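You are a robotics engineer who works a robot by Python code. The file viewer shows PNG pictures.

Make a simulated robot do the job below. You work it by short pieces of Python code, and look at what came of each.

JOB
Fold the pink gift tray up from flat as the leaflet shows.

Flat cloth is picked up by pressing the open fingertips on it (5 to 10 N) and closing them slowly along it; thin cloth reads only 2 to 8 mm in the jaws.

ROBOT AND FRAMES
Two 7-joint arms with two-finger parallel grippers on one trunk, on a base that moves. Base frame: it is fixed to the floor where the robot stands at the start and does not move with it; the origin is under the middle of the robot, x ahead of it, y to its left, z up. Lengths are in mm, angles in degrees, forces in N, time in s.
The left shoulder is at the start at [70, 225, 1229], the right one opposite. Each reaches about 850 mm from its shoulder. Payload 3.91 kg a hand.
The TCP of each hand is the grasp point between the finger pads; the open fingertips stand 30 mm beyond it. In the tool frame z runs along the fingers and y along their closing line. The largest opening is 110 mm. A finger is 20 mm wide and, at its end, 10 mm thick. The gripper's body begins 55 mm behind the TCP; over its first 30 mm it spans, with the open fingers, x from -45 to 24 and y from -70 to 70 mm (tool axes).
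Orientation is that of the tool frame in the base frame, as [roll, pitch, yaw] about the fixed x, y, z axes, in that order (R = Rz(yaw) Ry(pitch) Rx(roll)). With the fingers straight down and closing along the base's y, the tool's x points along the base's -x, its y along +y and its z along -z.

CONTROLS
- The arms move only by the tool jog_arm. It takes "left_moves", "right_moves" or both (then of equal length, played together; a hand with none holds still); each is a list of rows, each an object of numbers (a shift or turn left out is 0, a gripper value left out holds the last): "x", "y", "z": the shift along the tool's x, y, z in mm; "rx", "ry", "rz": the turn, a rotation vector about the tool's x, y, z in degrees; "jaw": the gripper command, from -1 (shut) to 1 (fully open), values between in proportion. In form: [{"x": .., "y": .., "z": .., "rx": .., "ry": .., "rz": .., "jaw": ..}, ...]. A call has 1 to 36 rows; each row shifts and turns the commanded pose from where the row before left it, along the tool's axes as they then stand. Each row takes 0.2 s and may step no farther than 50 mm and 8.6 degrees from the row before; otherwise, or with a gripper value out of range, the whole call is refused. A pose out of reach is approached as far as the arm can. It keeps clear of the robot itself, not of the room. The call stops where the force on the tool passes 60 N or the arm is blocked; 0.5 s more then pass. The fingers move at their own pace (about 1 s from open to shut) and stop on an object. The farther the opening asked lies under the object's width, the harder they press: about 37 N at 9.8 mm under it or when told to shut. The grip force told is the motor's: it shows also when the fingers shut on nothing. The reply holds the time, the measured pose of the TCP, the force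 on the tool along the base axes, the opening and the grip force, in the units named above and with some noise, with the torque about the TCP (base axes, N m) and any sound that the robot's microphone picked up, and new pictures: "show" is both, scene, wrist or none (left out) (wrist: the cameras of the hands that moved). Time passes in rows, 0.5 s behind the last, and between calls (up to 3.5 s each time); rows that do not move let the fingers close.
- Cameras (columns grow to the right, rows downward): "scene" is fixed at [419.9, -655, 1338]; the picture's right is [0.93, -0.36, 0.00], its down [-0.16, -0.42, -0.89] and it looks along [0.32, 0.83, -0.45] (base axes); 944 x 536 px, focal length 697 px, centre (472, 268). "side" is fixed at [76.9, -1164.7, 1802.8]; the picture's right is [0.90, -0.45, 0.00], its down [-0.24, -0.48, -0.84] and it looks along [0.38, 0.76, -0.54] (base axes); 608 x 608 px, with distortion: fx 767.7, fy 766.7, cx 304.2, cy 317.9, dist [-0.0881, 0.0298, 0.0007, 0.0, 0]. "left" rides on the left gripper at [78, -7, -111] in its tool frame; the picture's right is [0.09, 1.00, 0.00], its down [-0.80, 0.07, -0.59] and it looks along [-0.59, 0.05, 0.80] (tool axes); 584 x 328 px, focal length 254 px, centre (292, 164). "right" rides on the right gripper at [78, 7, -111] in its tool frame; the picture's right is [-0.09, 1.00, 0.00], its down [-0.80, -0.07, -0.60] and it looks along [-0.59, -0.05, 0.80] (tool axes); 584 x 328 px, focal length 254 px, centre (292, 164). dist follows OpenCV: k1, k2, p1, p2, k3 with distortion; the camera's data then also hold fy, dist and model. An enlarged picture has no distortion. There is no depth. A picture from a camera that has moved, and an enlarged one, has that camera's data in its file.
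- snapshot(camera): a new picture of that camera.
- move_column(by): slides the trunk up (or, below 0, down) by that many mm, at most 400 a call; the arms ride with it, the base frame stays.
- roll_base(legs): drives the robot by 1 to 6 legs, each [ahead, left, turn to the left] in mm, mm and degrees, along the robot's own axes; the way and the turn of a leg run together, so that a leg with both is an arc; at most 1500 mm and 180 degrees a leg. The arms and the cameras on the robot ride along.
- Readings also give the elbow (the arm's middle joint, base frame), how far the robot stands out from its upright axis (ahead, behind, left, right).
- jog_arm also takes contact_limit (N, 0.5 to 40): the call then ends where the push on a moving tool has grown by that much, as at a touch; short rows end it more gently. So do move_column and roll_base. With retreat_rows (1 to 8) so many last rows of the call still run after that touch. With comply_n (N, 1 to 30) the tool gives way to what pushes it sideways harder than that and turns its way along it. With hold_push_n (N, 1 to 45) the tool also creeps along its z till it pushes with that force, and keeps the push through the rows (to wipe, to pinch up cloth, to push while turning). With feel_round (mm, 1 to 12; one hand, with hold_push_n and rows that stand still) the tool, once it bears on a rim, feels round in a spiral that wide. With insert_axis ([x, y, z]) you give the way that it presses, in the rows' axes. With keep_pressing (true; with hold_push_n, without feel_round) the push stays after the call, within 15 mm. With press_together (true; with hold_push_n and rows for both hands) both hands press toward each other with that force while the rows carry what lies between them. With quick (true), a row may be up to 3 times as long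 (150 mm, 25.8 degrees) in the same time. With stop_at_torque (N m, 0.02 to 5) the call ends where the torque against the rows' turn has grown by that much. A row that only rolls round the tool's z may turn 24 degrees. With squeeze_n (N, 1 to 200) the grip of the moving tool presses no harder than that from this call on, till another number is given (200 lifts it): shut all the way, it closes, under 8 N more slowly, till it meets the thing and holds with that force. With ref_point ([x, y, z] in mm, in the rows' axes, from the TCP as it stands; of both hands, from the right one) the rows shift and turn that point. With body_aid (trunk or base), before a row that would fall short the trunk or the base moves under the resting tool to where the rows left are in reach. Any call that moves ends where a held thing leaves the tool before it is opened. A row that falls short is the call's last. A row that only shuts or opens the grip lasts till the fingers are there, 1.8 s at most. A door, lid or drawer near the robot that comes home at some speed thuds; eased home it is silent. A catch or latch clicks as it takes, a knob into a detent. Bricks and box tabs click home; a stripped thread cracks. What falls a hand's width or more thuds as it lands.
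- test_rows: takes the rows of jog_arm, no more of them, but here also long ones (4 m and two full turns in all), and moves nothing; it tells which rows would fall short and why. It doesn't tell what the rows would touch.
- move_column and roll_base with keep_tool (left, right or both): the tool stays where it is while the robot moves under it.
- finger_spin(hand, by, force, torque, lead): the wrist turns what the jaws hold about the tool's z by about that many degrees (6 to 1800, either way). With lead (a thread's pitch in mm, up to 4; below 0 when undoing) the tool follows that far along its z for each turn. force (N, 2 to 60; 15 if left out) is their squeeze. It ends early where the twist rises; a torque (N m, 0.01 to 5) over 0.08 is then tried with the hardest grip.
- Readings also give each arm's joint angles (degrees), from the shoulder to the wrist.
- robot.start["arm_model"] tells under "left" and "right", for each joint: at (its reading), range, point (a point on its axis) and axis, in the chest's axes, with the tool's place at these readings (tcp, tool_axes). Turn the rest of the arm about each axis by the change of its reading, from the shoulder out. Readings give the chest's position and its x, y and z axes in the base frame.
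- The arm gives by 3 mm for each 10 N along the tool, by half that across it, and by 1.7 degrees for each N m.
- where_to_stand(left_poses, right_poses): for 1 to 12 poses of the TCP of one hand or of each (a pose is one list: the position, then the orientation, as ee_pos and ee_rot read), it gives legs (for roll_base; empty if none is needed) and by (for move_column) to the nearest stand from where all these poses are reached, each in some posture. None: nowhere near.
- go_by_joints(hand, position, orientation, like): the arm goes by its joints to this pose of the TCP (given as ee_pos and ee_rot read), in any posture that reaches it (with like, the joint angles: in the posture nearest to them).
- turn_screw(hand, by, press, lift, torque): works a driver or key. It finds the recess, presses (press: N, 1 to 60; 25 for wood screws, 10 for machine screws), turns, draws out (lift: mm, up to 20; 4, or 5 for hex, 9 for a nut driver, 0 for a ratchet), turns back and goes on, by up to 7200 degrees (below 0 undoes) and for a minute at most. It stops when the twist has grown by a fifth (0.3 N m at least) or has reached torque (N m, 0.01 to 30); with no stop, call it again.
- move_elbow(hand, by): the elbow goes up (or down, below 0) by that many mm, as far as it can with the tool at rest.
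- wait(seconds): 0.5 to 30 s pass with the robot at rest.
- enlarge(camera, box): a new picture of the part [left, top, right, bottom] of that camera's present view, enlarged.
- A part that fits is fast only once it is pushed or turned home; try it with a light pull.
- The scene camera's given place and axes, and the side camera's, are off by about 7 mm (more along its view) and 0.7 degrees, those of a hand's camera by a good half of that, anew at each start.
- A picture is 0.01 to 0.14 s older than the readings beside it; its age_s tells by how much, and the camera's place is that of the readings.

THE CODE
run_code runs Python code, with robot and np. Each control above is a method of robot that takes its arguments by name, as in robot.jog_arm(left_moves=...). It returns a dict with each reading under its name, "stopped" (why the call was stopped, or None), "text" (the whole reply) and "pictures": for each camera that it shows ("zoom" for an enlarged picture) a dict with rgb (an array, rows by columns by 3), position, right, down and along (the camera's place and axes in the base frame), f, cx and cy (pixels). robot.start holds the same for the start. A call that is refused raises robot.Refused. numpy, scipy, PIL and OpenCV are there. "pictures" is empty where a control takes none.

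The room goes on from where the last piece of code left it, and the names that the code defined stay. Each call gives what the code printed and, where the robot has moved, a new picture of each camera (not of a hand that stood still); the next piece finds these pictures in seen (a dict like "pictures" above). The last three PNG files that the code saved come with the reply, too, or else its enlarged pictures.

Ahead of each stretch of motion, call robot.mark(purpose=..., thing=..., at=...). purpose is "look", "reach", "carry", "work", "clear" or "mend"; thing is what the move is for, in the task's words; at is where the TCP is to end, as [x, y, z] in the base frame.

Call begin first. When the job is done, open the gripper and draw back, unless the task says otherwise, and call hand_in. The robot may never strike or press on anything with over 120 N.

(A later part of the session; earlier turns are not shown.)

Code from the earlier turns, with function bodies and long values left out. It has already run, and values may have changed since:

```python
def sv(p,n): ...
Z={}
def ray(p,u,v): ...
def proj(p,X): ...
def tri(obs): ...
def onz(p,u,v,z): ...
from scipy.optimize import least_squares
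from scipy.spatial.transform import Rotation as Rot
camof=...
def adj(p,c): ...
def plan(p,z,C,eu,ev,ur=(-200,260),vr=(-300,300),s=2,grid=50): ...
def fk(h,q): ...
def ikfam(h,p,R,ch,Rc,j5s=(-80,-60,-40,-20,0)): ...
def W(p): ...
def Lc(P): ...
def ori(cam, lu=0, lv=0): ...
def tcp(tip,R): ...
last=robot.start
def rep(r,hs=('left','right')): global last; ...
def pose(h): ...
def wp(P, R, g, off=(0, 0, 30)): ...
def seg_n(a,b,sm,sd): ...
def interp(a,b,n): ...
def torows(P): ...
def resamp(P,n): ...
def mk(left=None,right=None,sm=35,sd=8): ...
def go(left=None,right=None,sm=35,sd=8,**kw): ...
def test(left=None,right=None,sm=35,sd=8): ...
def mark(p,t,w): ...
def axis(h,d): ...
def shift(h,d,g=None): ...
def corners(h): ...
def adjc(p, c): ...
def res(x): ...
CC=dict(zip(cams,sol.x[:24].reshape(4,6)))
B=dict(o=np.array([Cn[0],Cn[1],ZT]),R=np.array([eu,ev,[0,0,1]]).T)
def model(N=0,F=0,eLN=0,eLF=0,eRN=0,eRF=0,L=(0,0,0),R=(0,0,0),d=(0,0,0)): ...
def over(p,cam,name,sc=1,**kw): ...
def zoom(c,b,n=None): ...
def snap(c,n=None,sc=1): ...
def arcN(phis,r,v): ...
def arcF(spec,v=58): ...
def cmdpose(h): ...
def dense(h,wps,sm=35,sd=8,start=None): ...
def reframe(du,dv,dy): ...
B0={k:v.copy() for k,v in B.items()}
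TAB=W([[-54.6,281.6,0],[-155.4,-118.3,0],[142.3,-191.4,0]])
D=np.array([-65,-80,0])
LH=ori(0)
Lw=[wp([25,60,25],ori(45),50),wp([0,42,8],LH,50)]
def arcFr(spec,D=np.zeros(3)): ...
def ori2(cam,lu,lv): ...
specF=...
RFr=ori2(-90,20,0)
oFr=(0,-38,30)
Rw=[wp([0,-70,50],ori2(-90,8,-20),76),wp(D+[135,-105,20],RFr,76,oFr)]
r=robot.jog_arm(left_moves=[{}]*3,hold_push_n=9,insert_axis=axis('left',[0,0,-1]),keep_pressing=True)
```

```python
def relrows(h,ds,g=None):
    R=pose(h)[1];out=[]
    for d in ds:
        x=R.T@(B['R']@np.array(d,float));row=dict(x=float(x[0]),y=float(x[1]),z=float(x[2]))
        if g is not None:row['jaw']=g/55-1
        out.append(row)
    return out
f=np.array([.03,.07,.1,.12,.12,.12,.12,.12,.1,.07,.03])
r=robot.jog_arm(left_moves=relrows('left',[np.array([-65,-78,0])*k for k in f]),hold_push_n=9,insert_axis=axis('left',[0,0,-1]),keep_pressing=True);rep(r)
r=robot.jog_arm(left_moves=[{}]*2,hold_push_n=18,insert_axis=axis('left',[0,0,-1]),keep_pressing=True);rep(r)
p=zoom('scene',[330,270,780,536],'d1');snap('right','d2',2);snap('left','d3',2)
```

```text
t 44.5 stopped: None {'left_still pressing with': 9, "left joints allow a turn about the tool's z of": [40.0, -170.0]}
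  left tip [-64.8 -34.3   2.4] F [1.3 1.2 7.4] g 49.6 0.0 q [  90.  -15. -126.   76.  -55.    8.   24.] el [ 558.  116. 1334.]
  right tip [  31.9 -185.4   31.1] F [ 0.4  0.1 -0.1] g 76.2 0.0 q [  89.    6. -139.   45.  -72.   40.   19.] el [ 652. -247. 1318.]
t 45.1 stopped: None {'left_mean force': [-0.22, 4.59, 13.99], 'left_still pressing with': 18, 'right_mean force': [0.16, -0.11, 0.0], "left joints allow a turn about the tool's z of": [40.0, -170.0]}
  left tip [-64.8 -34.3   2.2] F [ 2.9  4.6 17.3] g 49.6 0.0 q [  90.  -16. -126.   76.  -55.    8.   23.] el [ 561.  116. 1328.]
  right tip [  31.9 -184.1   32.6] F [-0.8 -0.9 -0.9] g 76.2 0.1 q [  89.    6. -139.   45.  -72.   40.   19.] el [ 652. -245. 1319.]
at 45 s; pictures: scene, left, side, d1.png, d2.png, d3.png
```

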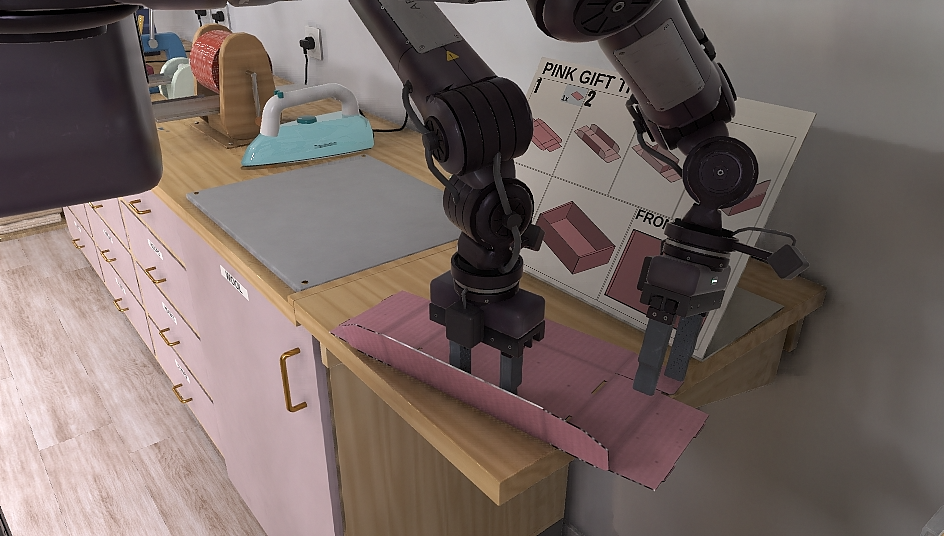

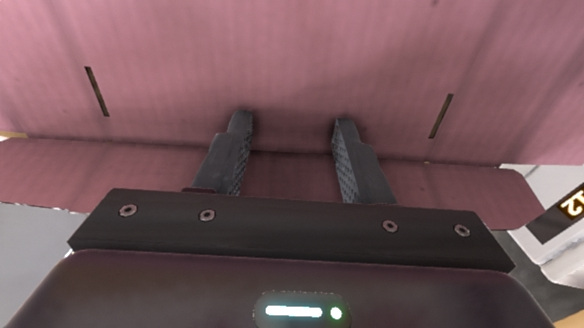

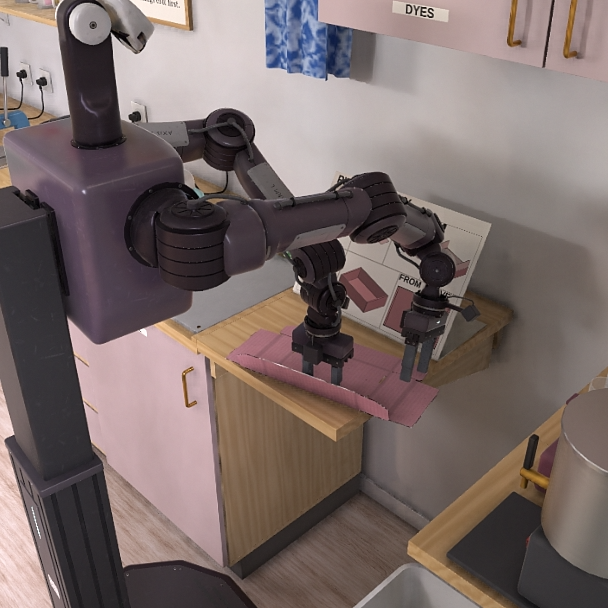

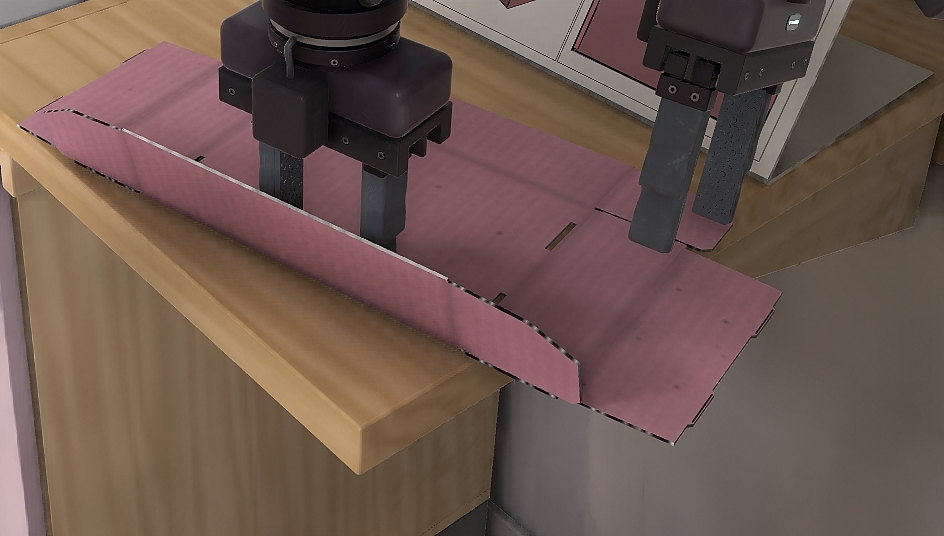

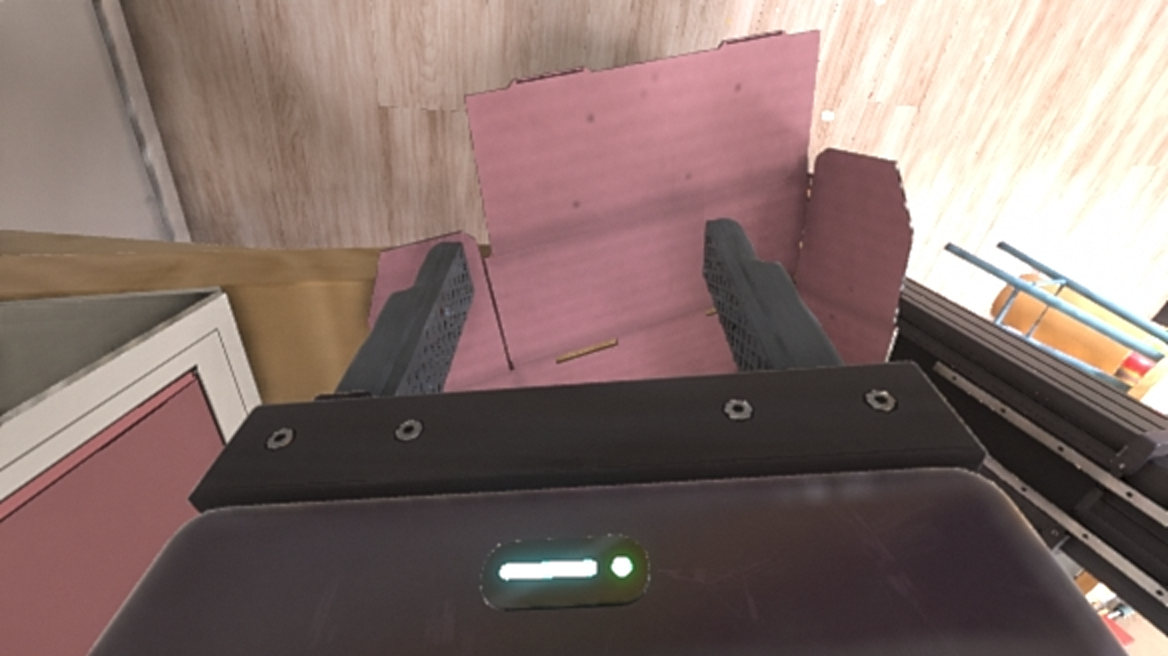

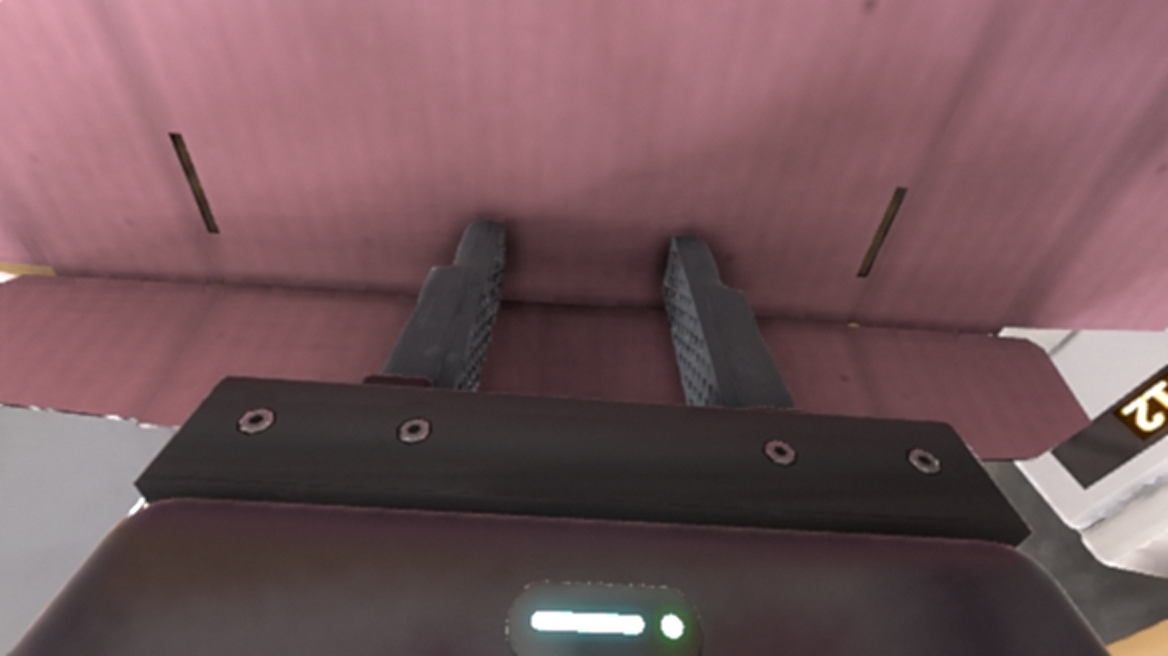

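```python
MP=dict(floorLN=[-72.2,104.2,1.6],floorLF=[72.2,104.2,1.6],floorRN=[-72.2,-104.2,1.6],floorRF=[72.2,-104.2,1.6],innLN=[-65.4,212.5,1.6],innLF=[65.4,212.5,1.6],innRN=[-65.4,-212.5,1.2],innRF=[65.4,-212.5,1.2],slotLN=[-37.7,101,1.6],slotLF=[37.7,101,1.6],slotRN=[-37.7,-101,1.6],slotRF=[37.7,-101,1.6])
def fitpose(obs,apply=True):
    def f(d):
        Rz=Rot.from_euler('z',d[2],degrees=True).as_matrix()
        return np.concatenate([proj(adjc(Z[n],CC[camof[n]]),W(Rz@np.array(MP[k] if isinstance(k,str) else k,float)+[d[0],d[1],0]))-[u,v] for k,n,u,v in obs])
    s=least_squares(f,np.zeros(3));print('fit',s.x,s.fun)
    if apply:reframe(*s.x)
    return s.x
fitpose([('floorRF','d1',595,209),('innRF','d1',782,292),('innRN','d1',673,441),('innLF','d1',164,41),('innLN','d1',18,125),('slotLN','d3',97,91.5),('slotRN','d3',441,115.5),('slotRF','d2',293.5,175.5)])
print(B['o'],np.degrees(np.arctan2(B['R'][1,0],B['R'][0,0])),Lc(TAB))
GO=B0['o']+B0['R']@[-66,-80,0];print('to go',Lc(GO));rep(last)
```

```text
fit [-11.9 -19.9   0.5] [-0.9 -2.7 -2.9 -1.2 -2.  -0.3  0.4 -2.3  0.6 -3.5  4.6  0.2  6.1  0.7  4.4  2.1]
[688.8 -67.2 871.9] 31.736931636422174 [[ -42.9  301.3    0. ]
 [-143.2  -98.7    0. ]
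 [ 154.6 -171.4    0. ]]
to go [-53.9 -60.3   0. ]
t 45.1 stopped: None {'left_mean force': [-0.22, 4.59, 13.99], 'left_still pressing with': 18, 'right_mean force': [0.16, -0.11, 0.0], "left joints allow a turn about the tool's z of": [40.0, -170.0]}
  left tip [-53.1 -13.9   2.2] F [ 2.9  4.5 17.3] g 49.6 0.0 q [  90.  -16. -126.   76.  -55.    8.   23.] el [ 561.  116. 1328.]
  right tip [  42.2 -164.6   32.6] F [-0.8 -0.9 -0.9] g 76.2 0.1 q [  89.    6. -139.   45.  -72.   40.   19.] el [ 652. -245. 1319.]
at 45 s; pictures: none, as the robot has not moved
```

```python
RP=ori2(-90,-13,-28)
Rw=[wp([0,-150,72],ori2(-90,8,-12),34),wp([-86,-108,72],RP,34),wp([-78,-84,30],RP,34)]
t=test([wp([-53,-14,12],LH,50)],Rw+[wp([-78-54,-84-60,30],RP,34)])
if 'every row' in t['text']:
    mark('mend','pinch the near long wall to pull the tray along',Rw[-1])
    r=go([wp([-53,-14,12],LH,50)],Rw)
    over(snap('right'),'right','o2',sc=2,N=77)
```

```text
12 every row is in reach
t 48.2 stopped: None {"left joints allow a turn about the tool's z of": [80.0, -170.0], "right joints allow a turn about the tool's z of": [160.0, -190.0]}
  left tip [-51.9 -12.3  11.3] F [ 0.2 -0.  -0.2] g 50.1 0.1 q [  88.  -12. -120.   76.  -60.    4.   20.] el [ 561.  132. 1316.]
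  right tip [-73.6 -86.1  28.4] F [-1.1  0.2 -0.5] g 34.4 0.0 q [  88.   64. -124.  109.  -34.   10.   18.] el [ 551. -514. 1323.]
at 48 s; pictures: scene, right, left, side, o2.png
```

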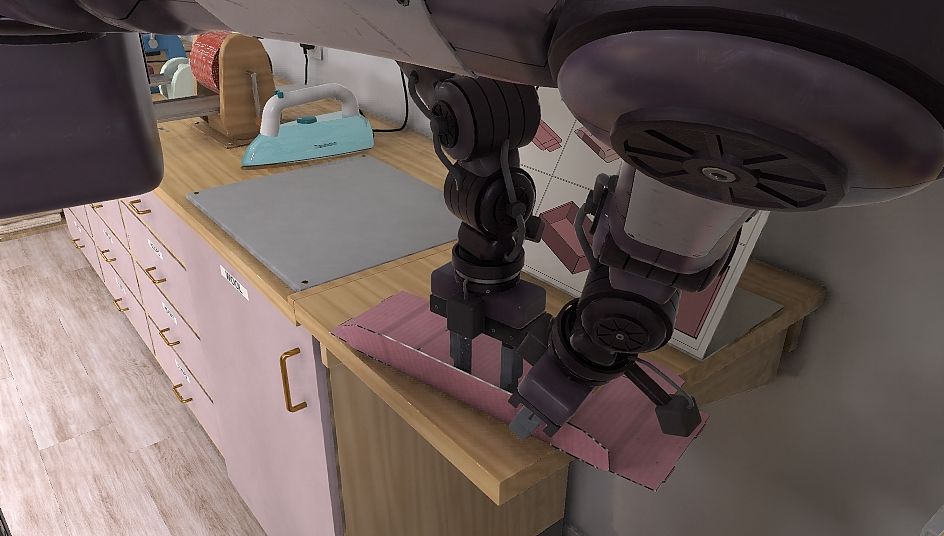

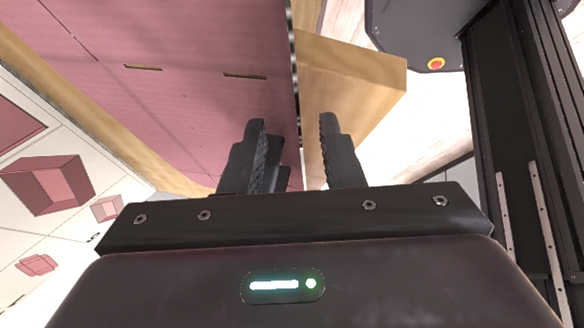

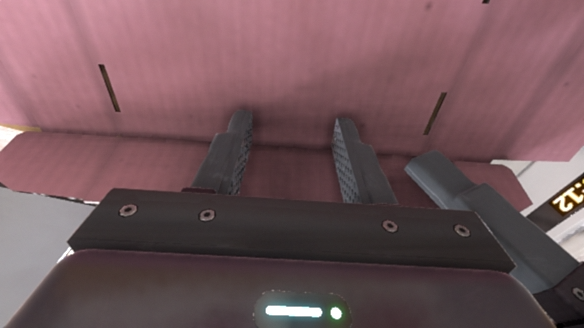

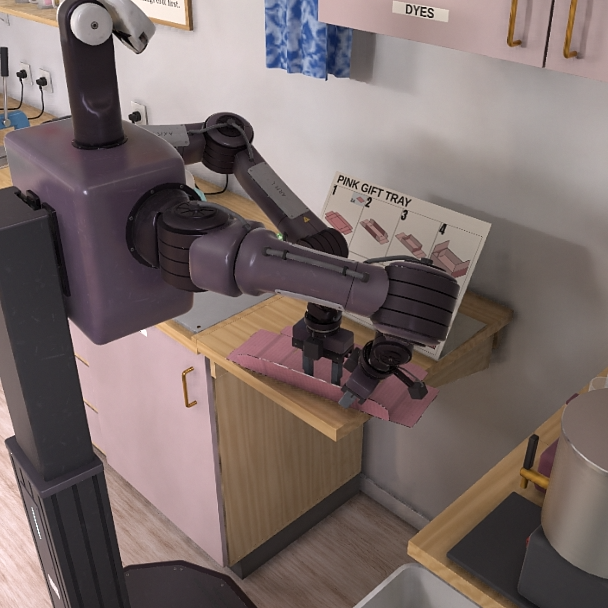

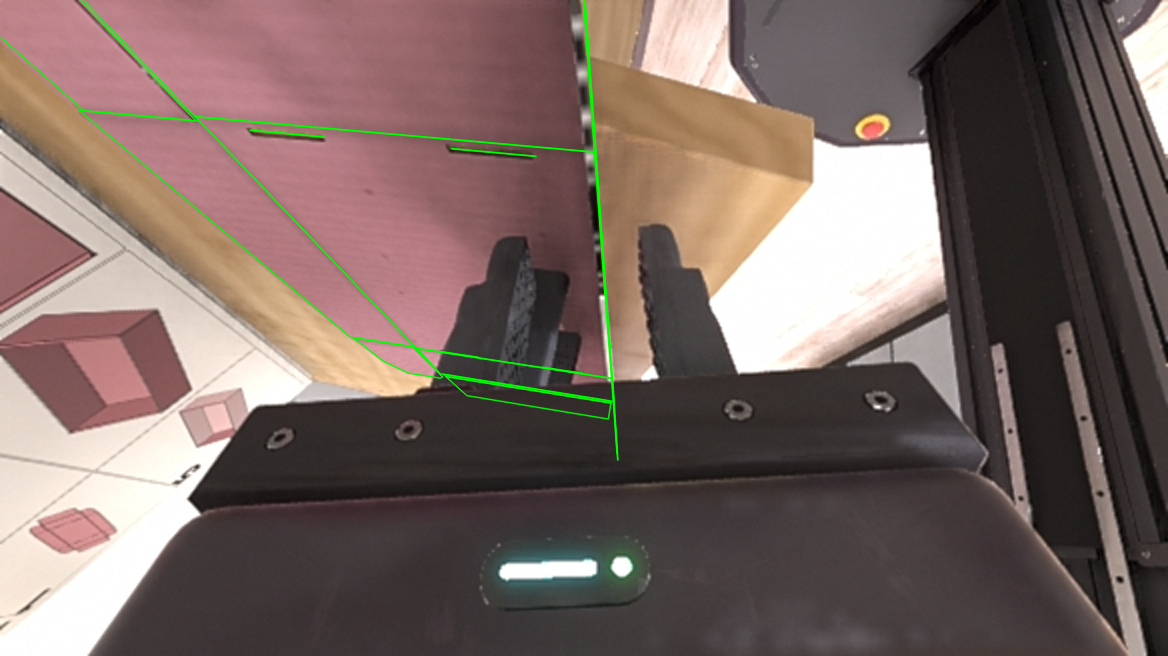

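```python
r=robot.jog_arm(right_moves=[{'jaw':-1}],squeeze_n=12);rep(r)
mark('carry','slide the tray so that its flaps overhang',wp([-132,-146,29],RP,0))
cur=Lc(pose('right')[0]+pose('right')[1]@[0,0,30]);dd=np.array([-132-cur[0],-62,0.5])
f=np.array([.05,.12,.17,.17,.17,.17,.1,.05])
r=robot.jog_arm(right_moves=relrows('right',[dd*k for k in f]));rep(r)
p=zoom('scene',[330,270,780,536],'d1');snap('right','d2',2);snap('left','d3',2)
```

```text
t 51.3 stopped: None {'left_mean force': [0.02, 0.03, 0.17], 'right_mean force': [0.25, -0.02, 0.21], "right joints allow a turn about the tool's z of": [160.0, -190.0]}
  left tip [-52.  -12.3  11.3] F [-0.3 -0.9  0. ] g 50.1 0.0 q [  88.  -12. -120.   76.  -60.    4.   20.] el [ 561.  132. 1316.]
  right tip [-76.7 -84.8  28. ] F [ 0.5 -0.5  0.9] g 1.7 11.9 q [  87.   64. -124.  109.  -34.   10.   17.] el [ 548. -516. 1321.]
t 53.2 stopped: None {"right joints allow a turn about the tool's z of": [170.0, -180.0]}
  left tip [-51.8 -12.4  10.1] F [ 0.2 -0.2 -0.4] g 50.1 0.0 q [  87.  -12. -120.   76.  -61.    4.   19.] el [ 562.  130. 1315.]
  right tip [-131.2 -147.1   29.6] F [-0.1  0.6  0.6] g 1.7 12.1 q [  85.   78. -121.  109.  -40.   14.    4.] el [ 492. -558. 1326.]
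at 53 s; pictures: scene, right, side, d1.png, d2.png, d3.png
```

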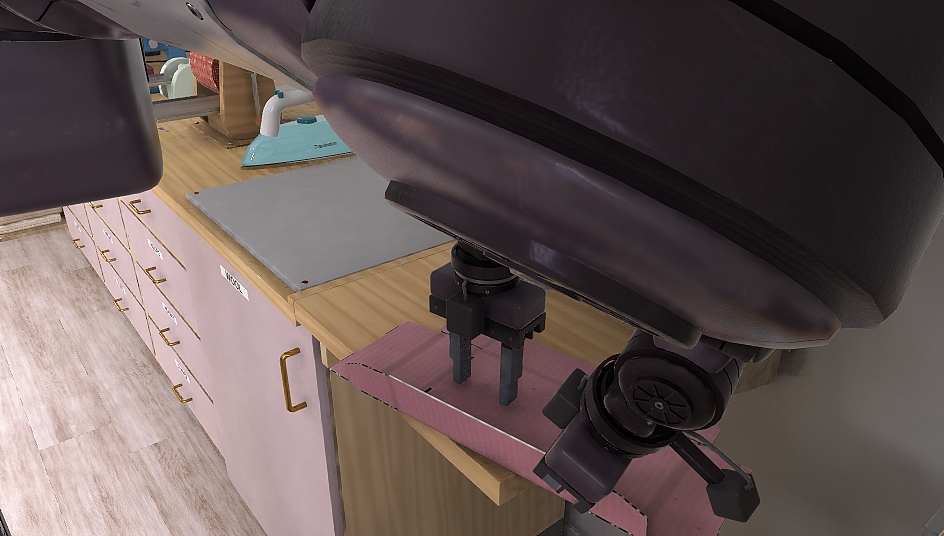

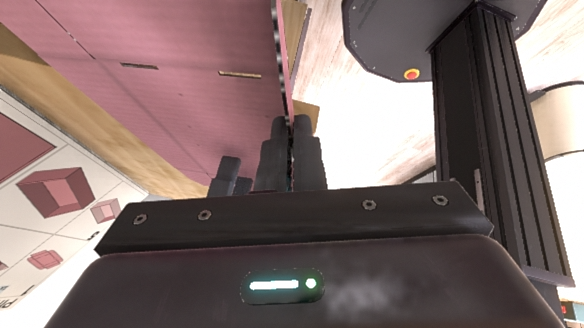

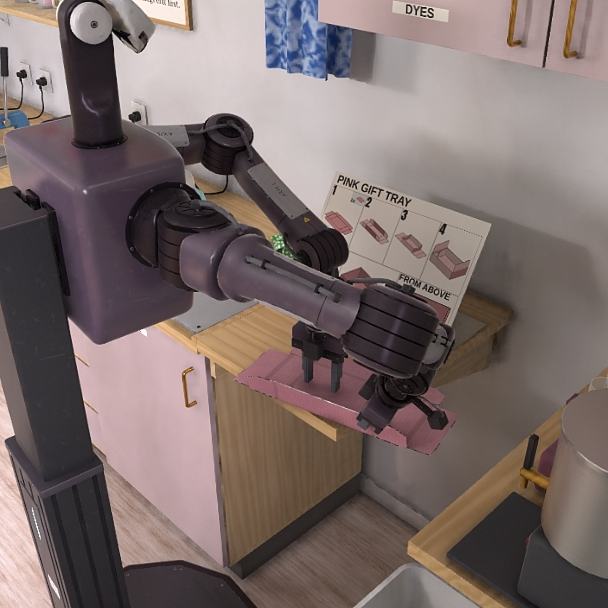

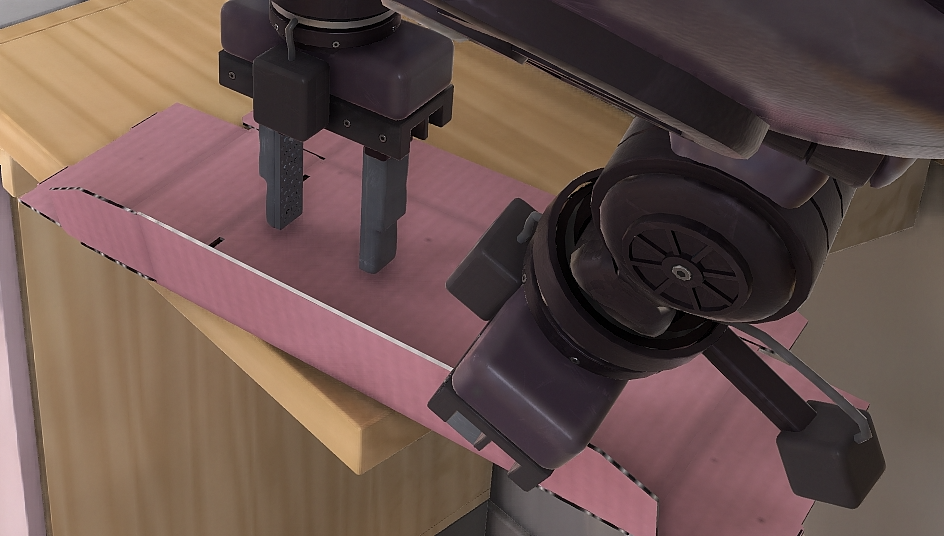

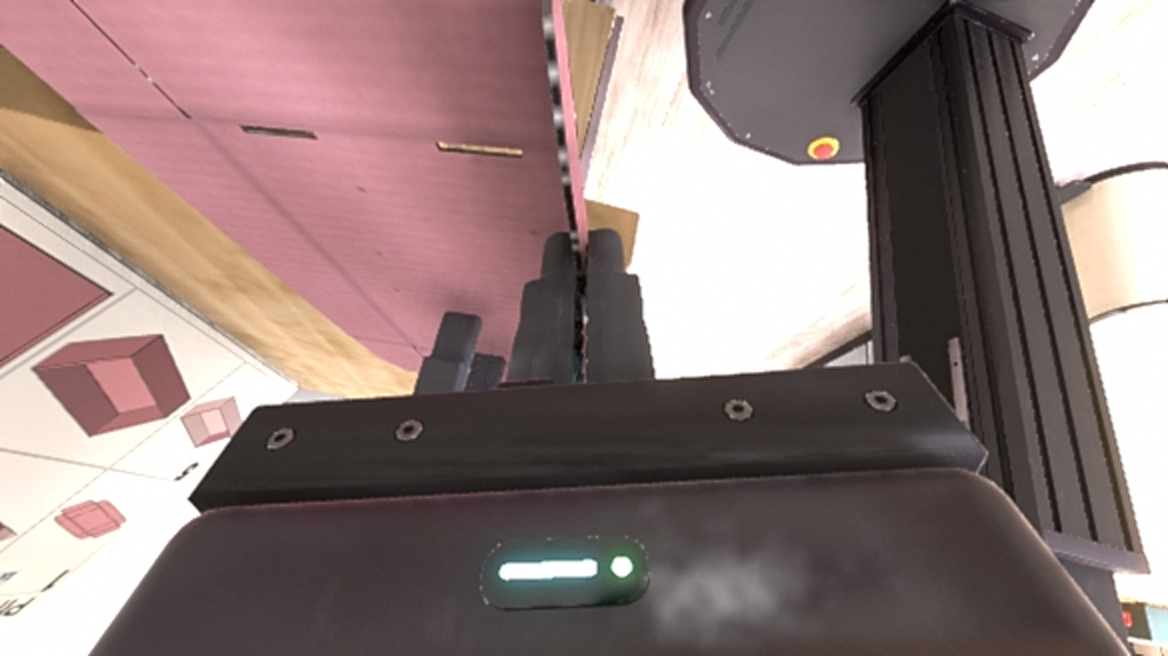

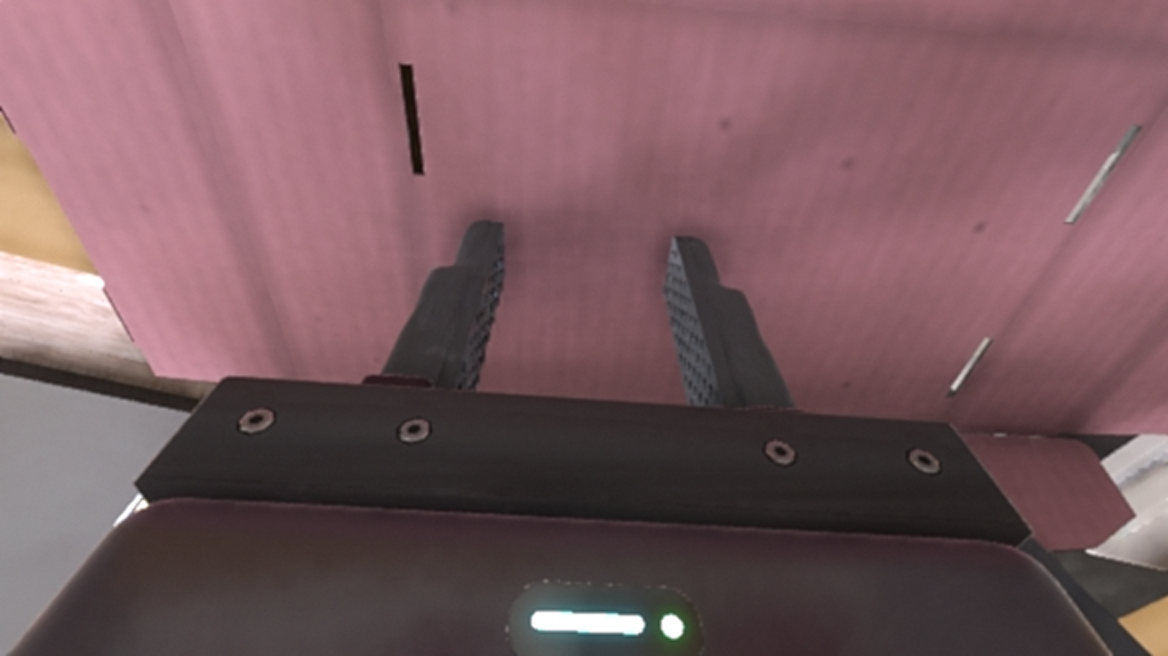

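```python
fitpose([('innLF','d1',178,102),('innLN','d1',19,198),('slotLF','d3',206,60),('slotRN','d3',485,183.5),('slotRF','d3',552,87),('slotRF','d2',139.5,66),('slotRN','d2',240,75)])
print(Lc(TAB));rep(last)
mark('work','hold the tray floor down',wp([0,48,2],LH,50))
r=robot.jog_arm(left_moves=torows(dense('left',[wp([0,48,4],LH,50)],sm=2.2)),right_moves=[{'jaw':40/55-1}]*len(dense('left',[wp([0,48,4],LH,50)],sm=2.2)[1:]),squeeze_n=200);rep(r)
r=robot.jog_arm(left_moves=[{}]*4,hold_push_n=20,insert_axis=axis('left',[0,0,-1]),keep_pressing=True);rep(r)
p=zoom('scene',[330,270,780,536],'d1');snap('right','d2',2);snap('left','d3',2)
over(Z['d1'],'scene','d1',N=77);over(Z['d2'],'right','d2',2,N=77);over(Z['d3'],'left','d3',2,N=77)
```

```text
fit [-53.7 -60.7   0.3] [-1.3 -0.2  0.9  1.9  0.2 -1.9 -0.  -1.4  0.8 -1.4  1.  -0.2  3.6 -0.2]
[[  12.4  362.     0. ]
 [ -89.7  -37.6    0. ]
 [ 207.8 -111.6    0. ]]
t 53.2 stopped: None {"right joints allow a turn about the tool's z of": [170.0, -180.0]}
  left tip [ 2.1 48.3 10.1] F [ 0.2 -0.2 -0.4] g 50.1 0.0 q [  87.  -12. -120.   76.  -61.    4.   19.] el [ 562.  130. 1315.]
  right tip [-77.9 -86.   29.6] F [-0.1  0.6  0.6] g 1.7 12.1 q [  85.   78. -121.  109.  -40.   14.    4.] el [ 492. -558. 1326.]
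t 55.0 stopped: None {"left joints allow a turn about the tool's z of": [80.0, -170.0], "right joints allow a turn about the tool's z of": [170.0, -180.0]}
  left tip [-0.4 47.8  6.2] F [-0.2  0.1 -0.5] g 50.1 0.1 q [  86.  -12. -120.   76.  -61.    3.   20.] el [ 561.  134. 1313.]
  right tip [-78.  -86.   29.3] F [-0.1 -0.8  0.3] g 39.4 0.0 q [  85.   78. -121.  110.  -40.   14.    4.] el [ 488. -559. 1326.]
t 56.2 stopped: None {'left_mean force': [-0.89, 0.66, 15.15], 'left_still pressing with': 20, 'right_mean force': [0.23, -0.31, -0.13], "left joints allow a turn about the tool's z of": [70.0, -170.0]}
  left tip [-1.7 46.9  2. ] F [-0.8  2.1 20. ] g 50.1 0.3 q [  85.  -13. -120.   74.  -60.    3.   19.] el [ 561.  128. 1310.]
  right tip [-79.2 -85.6  30.3] F [ 0.1 -0.4 -0.1] g 39.4 0.0 q [  85.   78. -121.  109.  -40.   14.    4.] el [ 491. -558. 1323.]
at 56 s; pictures: scene, right, left, side, d1.png, d2.png, d3.png
```

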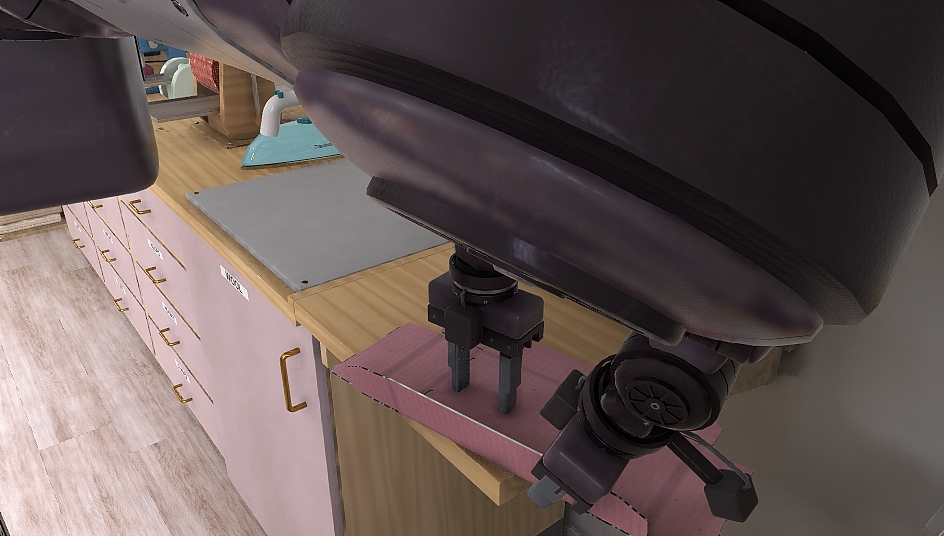

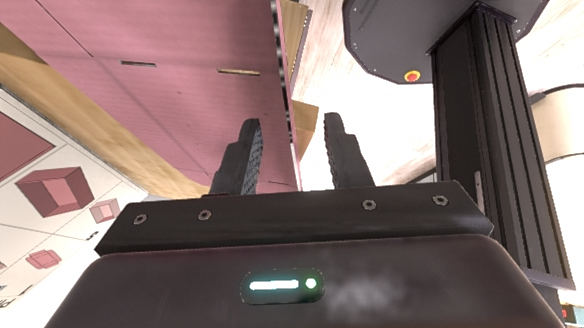

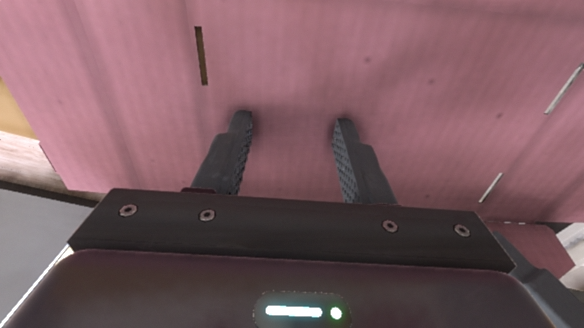

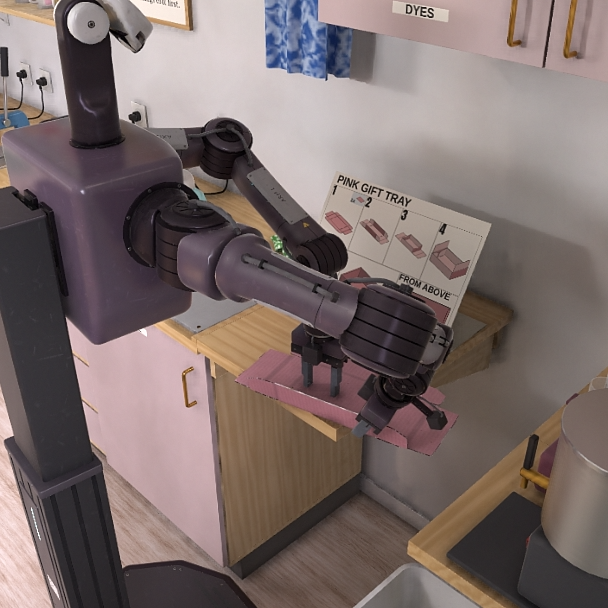

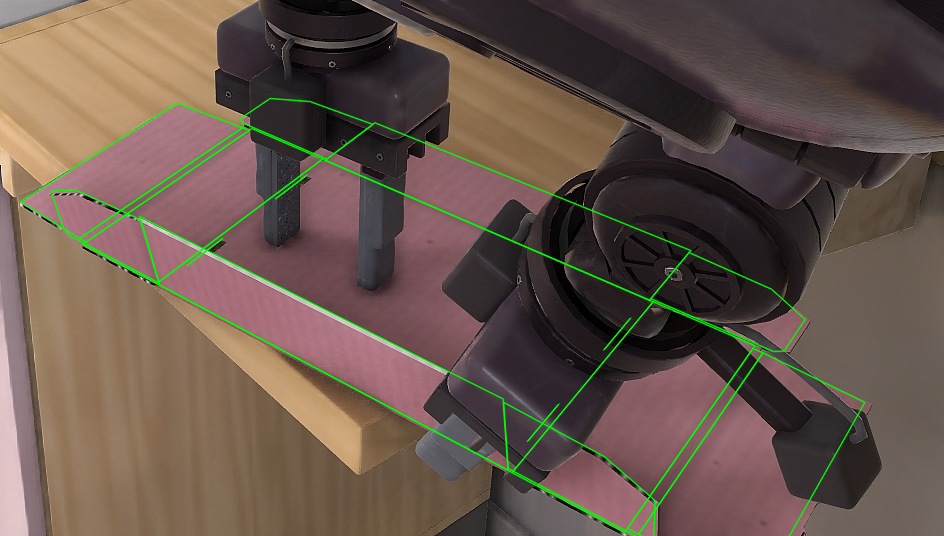

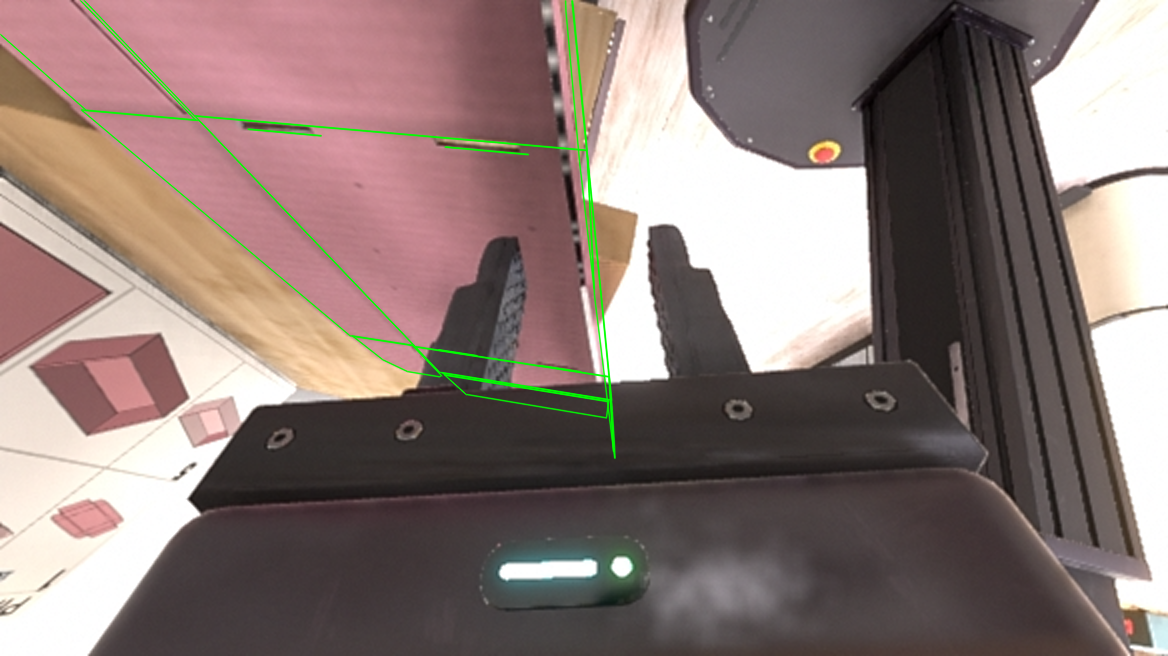

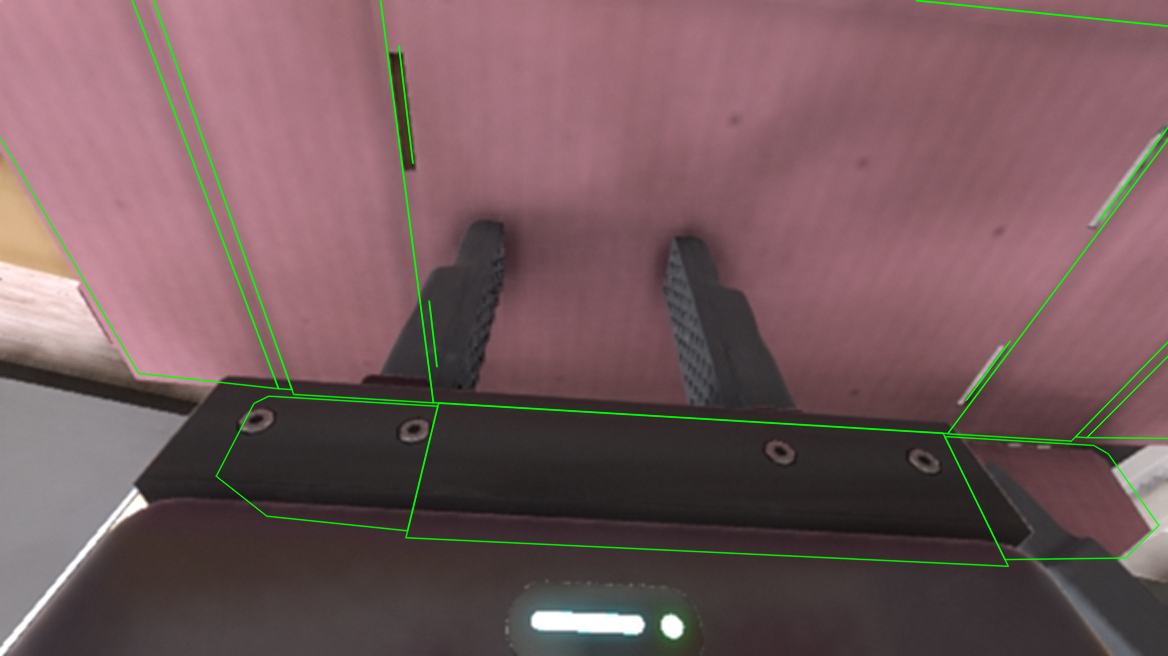

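```python
RP2=ori2(-90,-15,-26);oP=(10,35,30)
def arcNr(spec):return [wp([-71.5-rr*np.cos(np.radians(a)),v,1+rr*np.sin(np.radians(a))],RP2,70,oP) for a,rr,v in spec]
w1=arcNr([(60,41,-70),(76,40,-52),(92,40,-44),(108,40,-44),(124,40,-44),(138,40,-44),(149,40,-44),(157,40,-44)])
w2=arcNr([(140,41,-44),(120,42,-44),(100,46,-46),(88,54,-50),(88,68,-56)])
w3=[wp([60,-90,62],ori2(-90,6,-10),76,oFr),wp([134,-108,12],RFr,76,oFr)]
t=test(None,w1+w2+w3,sm=25)
if 'every row' in t['text']:
    mark('work','crease the near long wall past upright',w1[-1]);r=go(None,w1,sm=16)
    r=robot.wait(seconds=0.5);rep(r);over(zoom('scene',[330,270,780,536]),'scene','o1',N=155);over(snap('left'),'left','o2',2,N=155)
```

```text
22 every row is in reach
t 58.7 stopped: None {'left_still pressing with': 20, "right joints allow a turn about the tool's z of": [160.0, -190.0]}
  left tip [-1.6 46.9  2. ] F [ 0.3  0.3 21.2] g 50.1 0.1 q [  86.  -13. -120.   74.  -61.    3.   19.] el [ 563.  128. 1307.]
  right tip [ -7.  -34.3  33.8] F [-8.  -1.1 14.1] g 70.5 2.2 q [  86.   63. -120.  107.  -37.   10.   17.] el [ 555. -514. 1317.]
t 59.3 stopped: None {'left_mean force': [-0.47, 0.86, 21.53], 'left_still pressing with': 20, 'right_mean force': [-6.02, -4.06, 12.37]}
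  left tip [-1.6 46.9  2. ] F [-0.4  0.5 21.2] g 50.1 0.6 q [  86.  -13. -120.   74.  -61.    3.   19.] el [ 563.  128. 1307.]
  right tip [ -4.9 -34.4  32.3] F [-6.3 -0.8 10.6] g 70.3 1.1 q [  86.   63. -120.  106.  -37.    9.   17.] el [ 558. -514. 1316.]
at 60 s; pictures: scene, right, side, o1.png, o2.png
```

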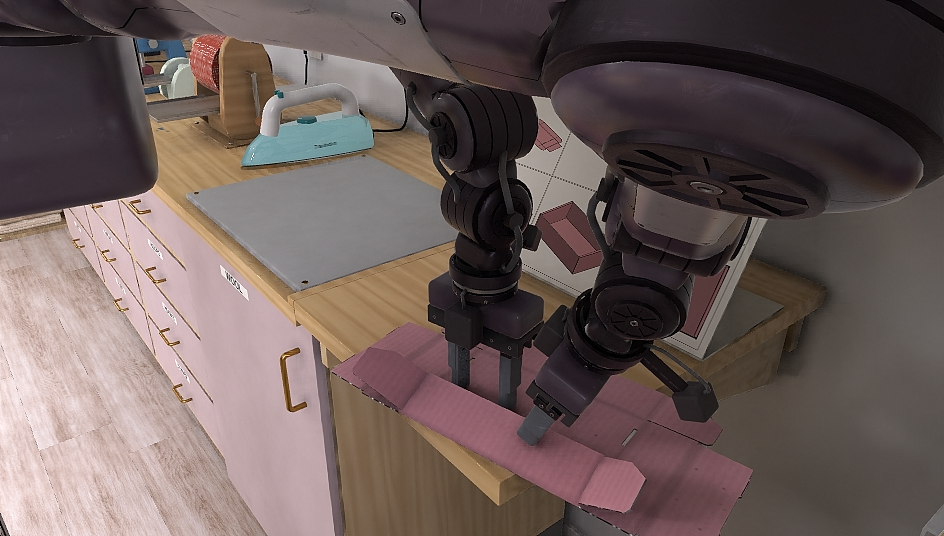

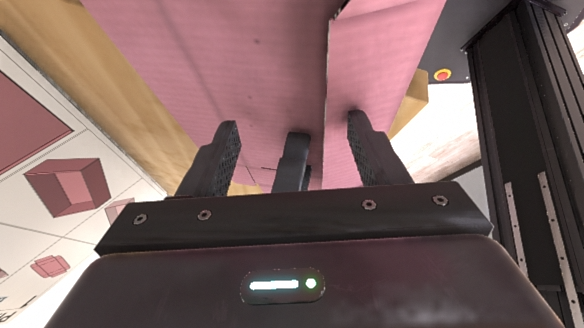

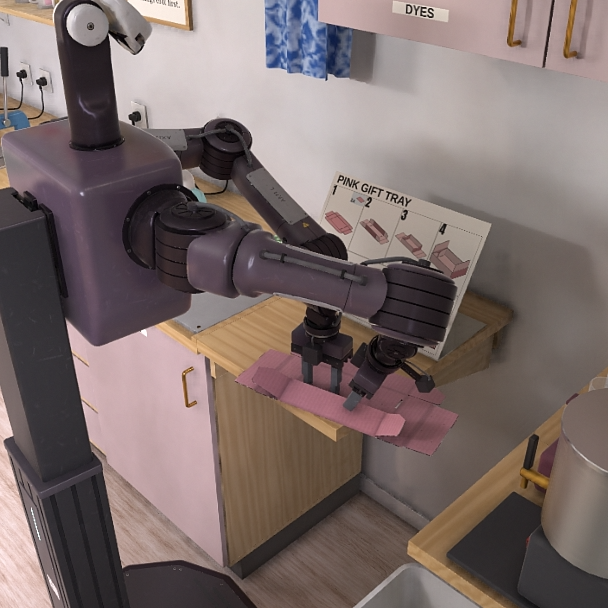

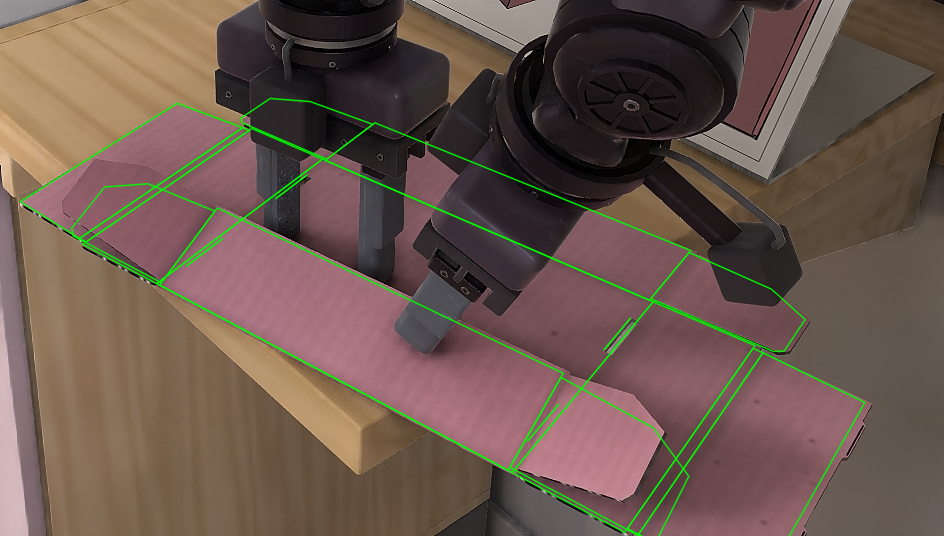

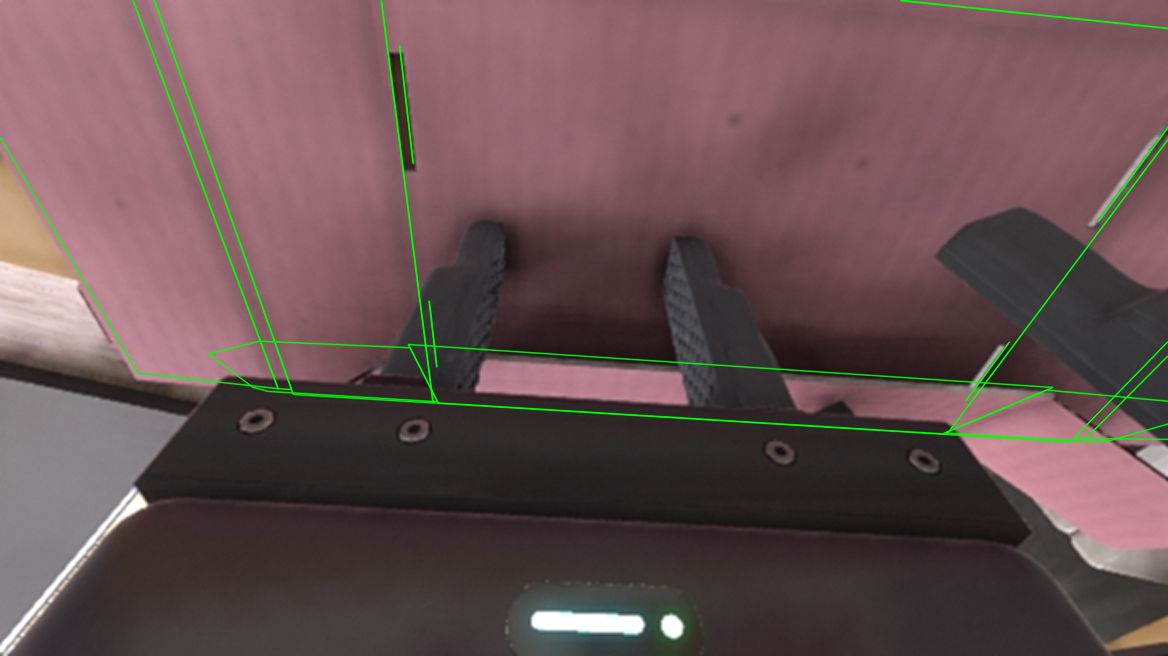

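```python
mark('reach','far long wall, overhanging end',w3[-1]);r=go(None,w2+w3,sm=28)
over(zoom('scene',[330,270,780,536]),'scene','o1',N=84);over(snap('right'),'right','o2',2,N=84);over(snap('left'),'left','o3',2,N=84);print(Lc(corners('right')))
```

```text
t 62.9 stopped: None {'left_still pressing with': 20, "right joints allow a turn about the tool's z of": [160.0, -190.0]}
  left tip [-1.5 46.9  2.1] F [-0.4  1.8 19.9] g 50.1 0.4 q [  86.  -13. -120.   74.  -61.    3.   20.] el [ 562.  126. 1307.]
  right tip [ 101.  -111.7   25.5] F [-0.1 -0.2  0.3] g 76.0 0.1 q [  85.    6. -134.   38.  -76.   36.   12.] el [ 651. -243. 1299.]
[[ 146.4 -101.8    9.9]
 [ 146.3 -121.8    9.9]
 [ 136.9 -101.8   13.1]
 [ 136.9 -121.8   13.1]
 [  65.1 -101.6   37.9]
 [  65.  -121.6   37.9]
 [  55.6 -101.5   41.1]
 [  55.6 -121.5   41.1]]
at 63 s; pictures: scene, right, side, o1.png, o2.png, o3.png
```

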